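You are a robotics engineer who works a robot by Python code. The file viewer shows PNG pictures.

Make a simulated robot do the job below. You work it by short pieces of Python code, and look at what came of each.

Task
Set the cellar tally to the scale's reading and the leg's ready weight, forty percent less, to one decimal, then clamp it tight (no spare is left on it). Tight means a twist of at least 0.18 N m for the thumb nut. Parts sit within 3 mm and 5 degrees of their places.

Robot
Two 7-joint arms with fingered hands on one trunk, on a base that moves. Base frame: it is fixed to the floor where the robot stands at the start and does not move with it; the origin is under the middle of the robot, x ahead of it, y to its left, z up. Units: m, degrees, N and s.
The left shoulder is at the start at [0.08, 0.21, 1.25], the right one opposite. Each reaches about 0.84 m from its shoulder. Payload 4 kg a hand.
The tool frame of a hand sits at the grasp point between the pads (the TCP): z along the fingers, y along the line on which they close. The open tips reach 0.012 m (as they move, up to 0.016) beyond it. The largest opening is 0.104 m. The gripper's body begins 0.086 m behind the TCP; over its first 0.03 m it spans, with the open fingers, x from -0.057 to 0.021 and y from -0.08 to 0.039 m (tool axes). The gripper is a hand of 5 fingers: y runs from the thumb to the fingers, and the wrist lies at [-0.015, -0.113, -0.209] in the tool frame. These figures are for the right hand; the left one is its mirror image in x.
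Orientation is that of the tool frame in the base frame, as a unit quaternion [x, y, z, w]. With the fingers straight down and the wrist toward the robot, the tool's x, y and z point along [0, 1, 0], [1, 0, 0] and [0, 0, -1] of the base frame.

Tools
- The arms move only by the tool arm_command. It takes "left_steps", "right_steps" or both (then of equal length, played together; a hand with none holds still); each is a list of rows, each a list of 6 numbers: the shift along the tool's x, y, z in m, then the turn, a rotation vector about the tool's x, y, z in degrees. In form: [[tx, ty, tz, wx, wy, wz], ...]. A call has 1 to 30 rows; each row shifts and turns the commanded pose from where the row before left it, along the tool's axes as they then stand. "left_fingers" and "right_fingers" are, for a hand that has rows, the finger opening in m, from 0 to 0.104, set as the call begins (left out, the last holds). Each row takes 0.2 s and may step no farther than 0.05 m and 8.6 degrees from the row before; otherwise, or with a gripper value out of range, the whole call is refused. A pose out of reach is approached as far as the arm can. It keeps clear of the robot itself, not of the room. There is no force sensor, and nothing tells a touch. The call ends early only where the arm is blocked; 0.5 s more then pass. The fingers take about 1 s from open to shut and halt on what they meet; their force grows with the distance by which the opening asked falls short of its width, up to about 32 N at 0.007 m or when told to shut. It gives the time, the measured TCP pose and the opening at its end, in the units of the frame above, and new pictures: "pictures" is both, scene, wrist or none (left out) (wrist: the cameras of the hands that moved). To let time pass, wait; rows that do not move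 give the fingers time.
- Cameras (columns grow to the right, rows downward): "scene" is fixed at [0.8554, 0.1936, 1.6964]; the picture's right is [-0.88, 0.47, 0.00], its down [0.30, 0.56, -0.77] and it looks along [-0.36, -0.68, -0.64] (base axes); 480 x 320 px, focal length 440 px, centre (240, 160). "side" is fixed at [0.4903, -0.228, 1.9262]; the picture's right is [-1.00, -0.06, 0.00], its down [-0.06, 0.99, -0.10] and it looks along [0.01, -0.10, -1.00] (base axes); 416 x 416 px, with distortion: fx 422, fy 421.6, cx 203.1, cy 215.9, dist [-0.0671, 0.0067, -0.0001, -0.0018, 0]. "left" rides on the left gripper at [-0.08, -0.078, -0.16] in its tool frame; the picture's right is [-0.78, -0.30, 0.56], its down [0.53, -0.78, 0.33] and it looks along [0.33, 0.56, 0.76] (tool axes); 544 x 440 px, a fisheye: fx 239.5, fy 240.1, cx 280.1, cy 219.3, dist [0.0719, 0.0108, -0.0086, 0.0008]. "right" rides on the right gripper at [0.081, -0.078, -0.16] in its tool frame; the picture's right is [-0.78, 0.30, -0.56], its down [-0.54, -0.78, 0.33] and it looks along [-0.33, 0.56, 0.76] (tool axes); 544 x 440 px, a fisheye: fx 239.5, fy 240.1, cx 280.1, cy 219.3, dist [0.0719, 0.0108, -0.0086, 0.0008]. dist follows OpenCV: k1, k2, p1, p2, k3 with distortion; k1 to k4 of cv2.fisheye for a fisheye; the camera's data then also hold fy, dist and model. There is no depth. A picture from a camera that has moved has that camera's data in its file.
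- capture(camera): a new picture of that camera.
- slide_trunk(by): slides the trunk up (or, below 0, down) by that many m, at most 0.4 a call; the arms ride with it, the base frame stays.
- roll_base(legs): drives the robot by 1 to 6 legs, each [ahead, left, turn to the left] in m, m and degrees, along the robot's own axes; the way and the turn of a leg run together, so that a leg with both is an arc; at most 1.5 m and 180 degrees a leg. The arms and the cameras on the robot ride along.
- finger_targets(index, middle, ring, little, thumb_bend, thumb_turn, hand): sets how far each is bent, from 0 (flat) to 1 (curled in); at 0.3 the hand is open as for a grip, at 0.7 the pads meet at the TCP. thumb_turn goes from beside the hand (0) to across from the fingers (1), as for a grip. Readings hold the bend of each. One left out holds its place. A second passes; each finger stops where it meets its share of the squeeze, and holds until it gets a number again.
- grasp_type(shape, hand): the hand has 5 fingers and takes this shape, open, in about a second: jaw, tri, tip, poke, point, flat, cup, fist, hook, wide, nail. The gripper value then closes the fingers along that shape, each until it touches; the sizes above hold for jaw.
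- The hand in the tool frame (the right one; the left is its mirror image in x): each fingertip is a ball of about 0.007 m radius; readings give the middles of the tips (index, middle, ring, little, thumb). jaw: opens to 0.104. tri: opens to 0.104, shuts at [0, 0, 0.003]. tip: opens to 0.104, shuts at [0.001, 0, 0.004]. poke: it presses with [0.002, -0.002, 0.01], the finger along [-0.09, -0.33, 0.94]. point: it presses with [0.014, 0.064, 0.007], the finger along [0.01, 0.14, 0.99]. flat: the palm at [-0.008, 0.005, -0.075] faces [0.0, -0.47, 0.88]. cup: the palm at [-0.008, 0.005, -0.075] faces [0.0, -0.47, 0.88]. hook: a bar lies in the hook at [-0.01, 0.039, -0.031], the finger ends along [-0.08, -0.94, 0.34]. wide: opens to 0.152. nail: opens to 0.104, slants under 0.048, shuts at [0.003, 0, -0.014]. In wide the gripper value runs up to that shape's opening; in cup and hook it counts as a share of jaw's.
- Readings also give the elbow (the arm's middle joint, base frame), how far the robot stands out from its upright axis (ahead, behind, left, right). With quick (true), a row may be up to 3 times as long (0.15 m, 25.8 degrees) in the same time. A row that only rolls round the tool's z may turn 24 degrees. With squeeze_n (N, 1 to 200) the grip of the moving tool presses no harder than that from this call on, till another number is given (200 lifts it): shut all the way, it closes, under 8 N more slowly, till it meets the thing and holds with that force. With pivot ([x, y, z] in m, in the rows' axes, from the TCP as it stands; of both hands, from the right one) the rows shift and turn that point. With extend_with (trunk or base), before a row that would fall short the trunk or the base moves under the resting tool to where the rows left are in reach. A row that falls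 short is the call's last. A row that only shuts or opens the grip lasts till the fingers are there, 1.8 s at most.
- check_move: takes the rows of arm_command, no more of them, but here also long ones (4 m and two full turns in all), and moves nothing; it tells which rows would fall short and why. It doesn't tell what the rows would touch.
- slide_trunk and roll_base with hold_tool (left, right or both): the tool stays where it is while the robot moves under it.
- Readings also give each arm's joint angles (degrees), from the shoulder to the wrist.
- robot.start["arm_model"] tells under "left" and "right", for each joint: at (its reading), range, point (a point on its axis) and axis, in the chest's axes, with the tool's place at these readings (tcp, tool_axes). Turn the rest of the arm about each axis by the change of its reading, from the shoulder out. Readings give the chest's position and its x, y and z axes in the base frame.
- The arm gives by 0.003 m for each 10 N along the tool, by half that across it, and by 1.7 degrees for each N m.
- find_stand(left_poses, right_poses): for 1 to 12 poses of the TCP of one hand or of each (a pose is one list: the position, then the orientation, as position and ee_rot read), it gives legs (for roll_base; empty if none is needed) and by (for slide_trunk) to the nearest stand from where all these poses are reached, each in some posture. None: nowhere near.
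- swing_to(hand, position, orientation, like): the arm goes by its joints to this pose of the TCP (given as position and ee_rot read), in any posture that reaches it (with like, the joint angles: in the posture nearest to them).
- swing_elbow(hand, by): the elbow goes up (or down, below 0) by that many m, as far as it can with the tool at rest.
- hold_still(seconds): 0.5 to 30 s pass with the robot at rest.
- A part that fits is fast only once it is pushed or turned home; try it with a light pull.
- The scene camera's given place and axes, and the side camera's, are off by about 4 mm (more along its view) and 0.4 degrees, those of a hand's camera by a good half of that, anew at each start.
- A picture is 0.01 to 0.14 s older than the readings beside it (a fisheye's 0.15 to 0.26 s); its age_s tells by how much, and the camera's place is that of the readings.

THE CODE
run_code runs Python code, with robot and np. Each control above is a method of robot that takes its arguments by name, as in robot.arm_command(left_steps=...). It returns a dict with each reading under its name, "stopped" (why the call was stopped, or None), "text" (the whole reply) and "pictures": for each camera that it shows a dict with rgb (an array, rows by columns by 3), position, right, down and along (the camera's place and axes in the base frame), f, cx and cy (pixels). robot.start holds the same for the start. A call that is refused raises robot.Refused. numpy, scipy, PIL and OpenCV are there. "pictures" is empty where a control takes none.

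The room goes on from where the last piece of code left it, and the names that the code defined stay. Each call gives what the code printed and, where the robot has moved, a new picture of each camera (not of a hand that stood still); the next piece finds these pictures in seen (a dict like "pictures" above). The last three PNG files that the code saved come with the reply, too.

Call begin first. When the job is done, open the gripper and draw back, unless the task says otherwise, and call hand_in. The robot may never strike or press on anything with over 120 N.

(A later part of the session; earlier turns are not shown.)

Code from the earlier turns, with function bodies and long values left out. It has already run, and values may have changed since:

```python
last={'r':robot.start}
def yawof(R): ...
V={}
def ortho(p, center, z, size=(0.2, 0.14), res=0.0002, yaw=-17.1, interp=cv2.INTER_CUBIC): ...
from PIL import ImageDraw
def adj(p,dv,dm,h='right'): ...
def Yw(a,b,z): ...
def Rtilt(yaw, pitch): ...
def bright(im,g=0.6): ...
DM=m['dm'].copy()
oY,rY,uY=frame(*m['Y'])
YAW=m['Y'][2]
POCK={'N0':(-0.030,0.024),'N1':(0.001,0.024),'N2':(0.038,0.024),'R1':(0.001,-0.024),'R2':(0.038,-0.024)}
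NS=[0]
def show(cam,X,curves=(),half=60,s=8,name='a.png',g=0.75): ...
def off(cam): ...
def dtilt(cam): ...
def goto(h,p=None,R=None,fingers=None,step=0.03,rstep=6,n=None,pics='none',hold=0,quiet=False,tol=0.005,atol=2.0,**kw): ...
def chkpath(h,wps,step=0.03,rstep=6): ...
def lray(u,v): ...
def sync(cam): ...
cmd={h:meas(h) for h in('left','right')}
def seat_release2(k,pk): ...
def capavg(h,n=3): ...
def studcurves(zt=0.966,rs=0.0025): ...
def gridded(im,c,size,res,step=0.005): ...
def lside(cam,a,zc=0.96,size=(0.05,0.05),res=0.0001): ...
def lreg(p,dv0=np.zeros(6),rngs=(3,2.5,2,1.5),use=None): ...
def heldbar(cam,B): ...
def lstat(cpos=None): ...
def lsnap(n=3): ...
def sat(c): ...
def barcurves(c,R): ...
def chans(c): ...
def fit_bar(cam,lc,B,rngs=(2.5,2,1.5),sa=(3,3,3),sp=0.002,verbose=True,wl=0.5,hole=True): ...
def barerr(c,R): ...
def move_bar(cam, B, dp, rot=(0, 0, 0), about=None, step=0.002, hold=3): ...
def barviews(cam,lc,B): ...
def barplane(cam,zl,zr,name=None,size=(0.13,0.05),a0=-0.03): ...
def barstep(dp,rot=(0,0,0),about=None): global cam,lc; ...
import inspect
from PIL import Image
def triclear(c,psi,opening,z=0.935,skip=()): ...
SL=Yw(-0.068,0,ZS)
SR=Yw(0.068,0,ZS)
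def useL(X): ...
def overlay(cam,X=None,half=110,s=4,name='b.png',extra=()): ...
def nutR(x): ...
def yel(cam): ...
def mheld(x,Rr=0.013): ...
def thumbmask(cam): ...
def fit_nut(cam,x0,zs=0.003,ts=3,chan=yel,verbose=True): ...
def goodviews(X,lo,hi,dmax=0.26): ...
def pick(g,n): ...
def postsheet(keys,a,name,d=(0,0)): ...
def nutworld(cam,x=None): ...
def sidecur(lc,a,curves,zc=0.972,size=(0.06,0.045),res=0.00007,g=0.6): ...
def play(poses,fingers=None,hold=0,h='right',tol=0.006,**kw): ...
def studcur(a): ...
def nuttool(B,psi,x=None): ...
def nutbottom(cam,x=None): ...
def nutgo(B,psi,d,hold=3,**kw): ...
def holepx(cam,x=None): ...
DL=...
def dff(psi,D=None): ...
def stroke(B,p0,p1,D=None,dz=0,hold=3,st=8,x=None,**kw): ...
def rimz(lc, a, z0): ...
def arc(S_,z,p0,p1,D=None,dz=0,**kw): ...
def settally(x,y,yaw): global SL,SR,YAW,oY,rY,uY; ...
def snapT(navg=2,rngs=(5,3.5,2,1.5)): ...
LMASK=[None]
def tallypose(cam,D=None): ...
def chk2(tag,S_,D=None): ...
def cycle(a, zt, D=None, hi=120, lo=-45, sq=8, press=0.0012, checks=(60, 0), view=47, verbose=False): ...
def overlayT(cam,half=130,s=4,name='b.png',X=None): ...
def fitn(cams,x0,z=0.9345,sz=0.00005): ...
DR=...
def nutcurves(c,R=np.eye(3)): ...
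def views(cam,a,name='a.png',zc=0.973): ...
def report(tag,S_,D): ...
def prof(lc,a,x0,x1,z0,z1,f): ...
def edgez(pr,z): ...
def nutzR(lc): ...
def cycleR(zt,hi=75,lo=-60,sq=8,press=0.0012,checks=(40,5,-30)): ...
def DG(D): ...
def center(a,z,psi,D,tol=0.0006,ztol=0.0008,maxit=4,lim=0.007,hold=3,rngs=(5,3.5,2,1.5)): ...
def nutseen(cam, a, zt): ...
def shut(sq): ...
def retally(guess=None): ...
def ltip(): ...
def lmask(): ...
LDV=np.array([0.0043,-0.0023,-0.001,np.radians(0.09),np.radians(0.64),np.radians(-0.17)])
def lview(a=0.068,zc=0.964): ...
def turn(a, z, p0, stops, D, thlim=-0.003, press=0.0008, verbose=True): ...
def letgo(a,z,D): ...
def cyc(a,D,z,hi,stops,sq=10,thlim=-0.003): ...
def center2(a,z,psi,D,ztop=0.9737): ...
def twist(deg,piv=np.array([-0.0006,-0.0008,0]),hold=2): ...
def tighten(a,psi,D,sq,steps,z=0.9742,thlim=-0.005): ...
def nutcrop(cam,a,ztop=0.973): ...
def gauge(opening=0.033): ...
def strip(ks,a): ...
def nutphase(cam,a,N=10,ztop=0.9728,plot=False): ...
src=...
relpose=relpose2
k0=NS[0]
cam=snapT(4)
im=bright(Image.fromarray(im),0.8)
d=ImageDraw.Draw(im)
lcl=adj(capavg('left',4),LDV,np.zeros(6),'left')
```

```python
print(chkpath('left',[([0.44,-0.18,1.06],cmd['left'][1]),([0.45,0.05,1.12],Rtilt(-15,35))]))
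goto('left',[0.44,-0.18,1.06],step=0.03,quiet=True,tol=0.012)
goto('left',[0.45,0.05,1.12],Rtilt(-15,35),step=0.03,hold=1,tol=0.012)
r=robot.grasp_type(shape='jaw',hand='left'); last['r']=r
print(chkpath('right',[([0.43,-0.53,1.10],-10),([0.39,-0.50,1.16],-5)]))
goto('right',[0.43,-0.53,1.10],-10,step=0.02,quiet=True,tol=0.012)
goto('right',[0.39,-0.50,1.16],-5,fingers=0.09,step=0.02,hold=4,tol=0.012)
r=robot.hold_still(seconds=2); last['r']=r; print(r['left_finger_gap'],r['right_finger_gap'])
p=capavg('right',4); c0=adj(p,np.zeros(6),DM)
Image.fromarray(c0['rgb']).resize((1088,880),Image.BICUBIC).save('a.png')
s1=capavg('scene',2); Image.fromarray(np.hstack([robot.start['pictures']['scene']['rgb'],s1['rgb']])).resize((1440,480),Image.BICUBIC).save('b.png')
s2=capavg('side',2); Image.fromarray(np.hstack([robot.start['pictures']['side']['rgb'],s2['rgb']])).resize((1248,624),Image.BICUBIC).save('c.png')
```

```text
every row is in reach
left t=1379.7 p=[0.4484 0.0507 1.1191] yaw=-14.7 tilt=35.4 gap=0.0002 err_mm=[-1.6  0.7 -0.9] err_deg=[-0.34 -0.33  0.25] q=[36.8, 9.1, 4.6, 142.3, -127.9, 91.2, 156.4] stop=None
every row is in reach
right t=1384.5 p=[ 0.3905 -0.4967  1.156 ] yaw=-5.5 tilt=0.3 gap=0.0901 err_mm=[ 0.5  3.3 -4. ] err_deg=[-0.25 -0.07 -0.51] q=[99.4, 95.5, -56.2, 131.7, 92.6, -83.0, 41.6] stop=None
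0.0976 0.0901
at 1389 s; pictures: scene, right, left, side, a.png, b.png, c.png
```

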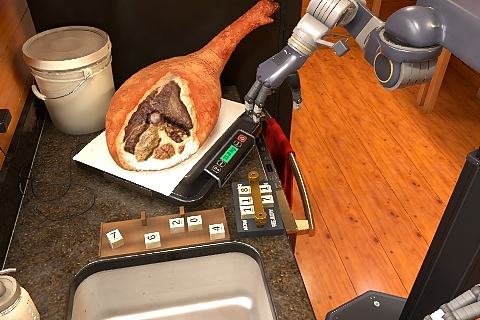

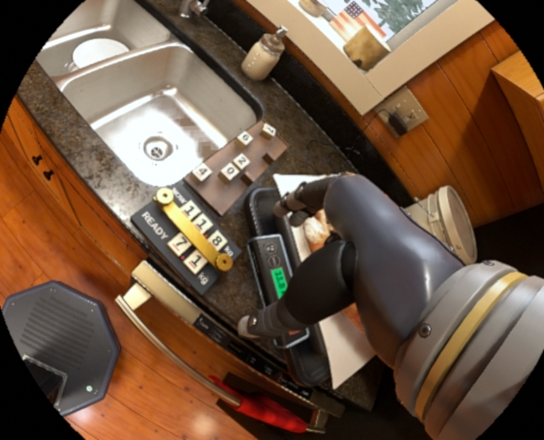

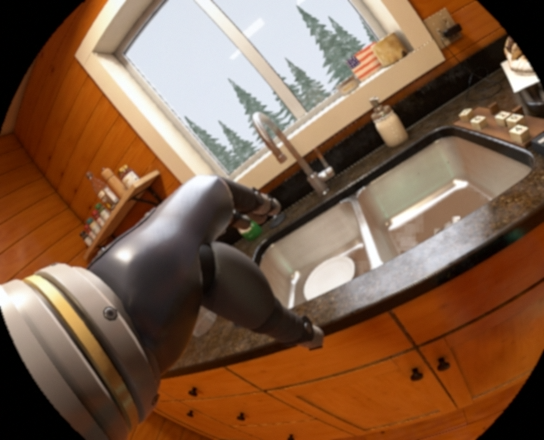

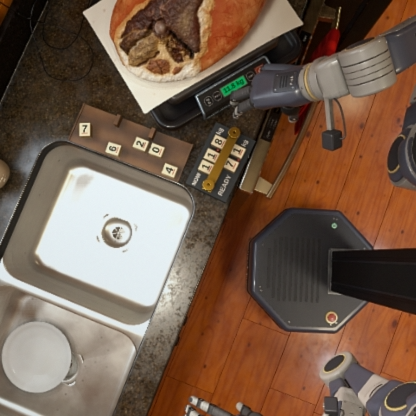

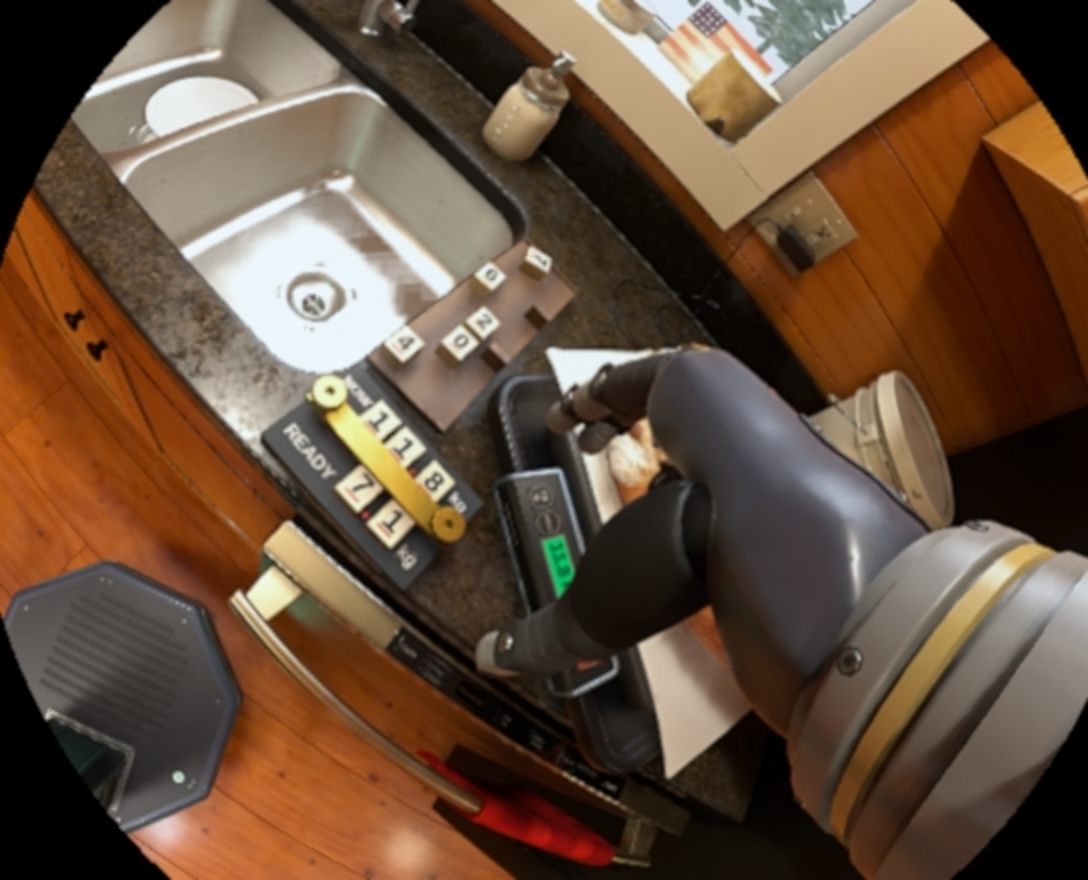

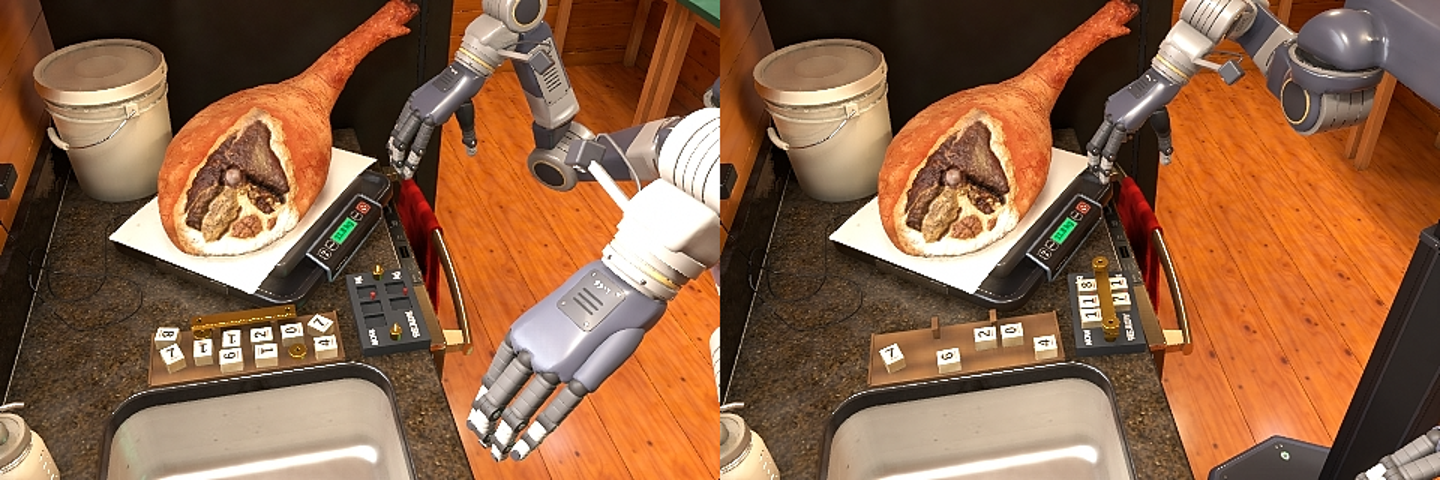

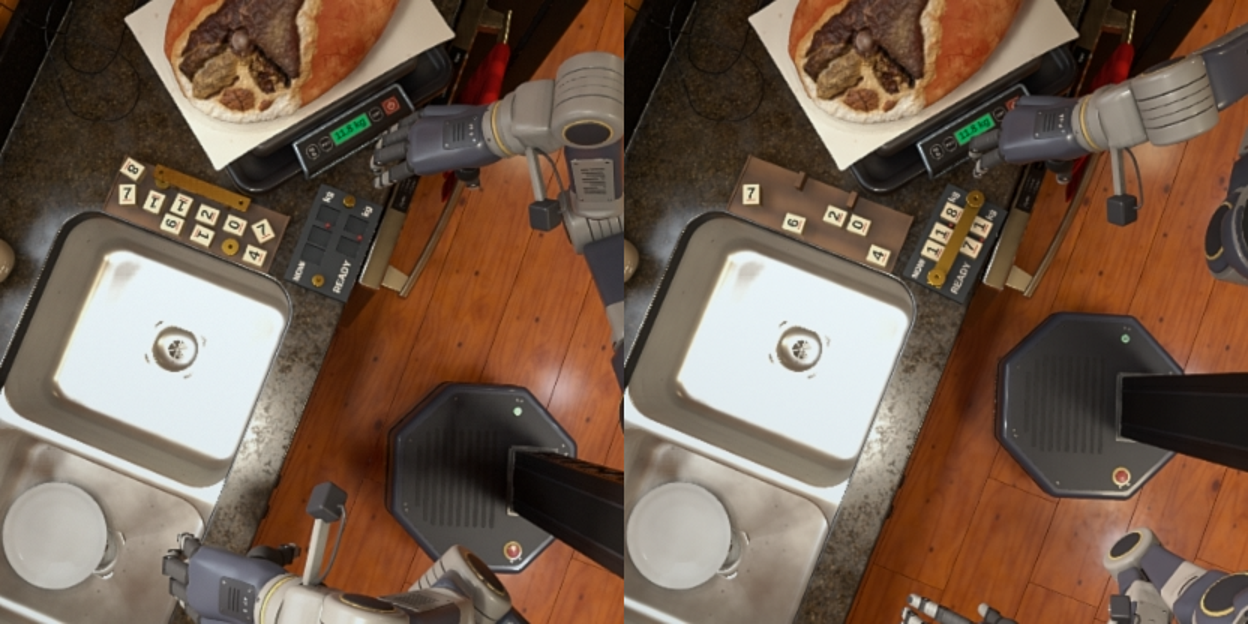

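Request:
hand_in()

```text
Handed in.
```

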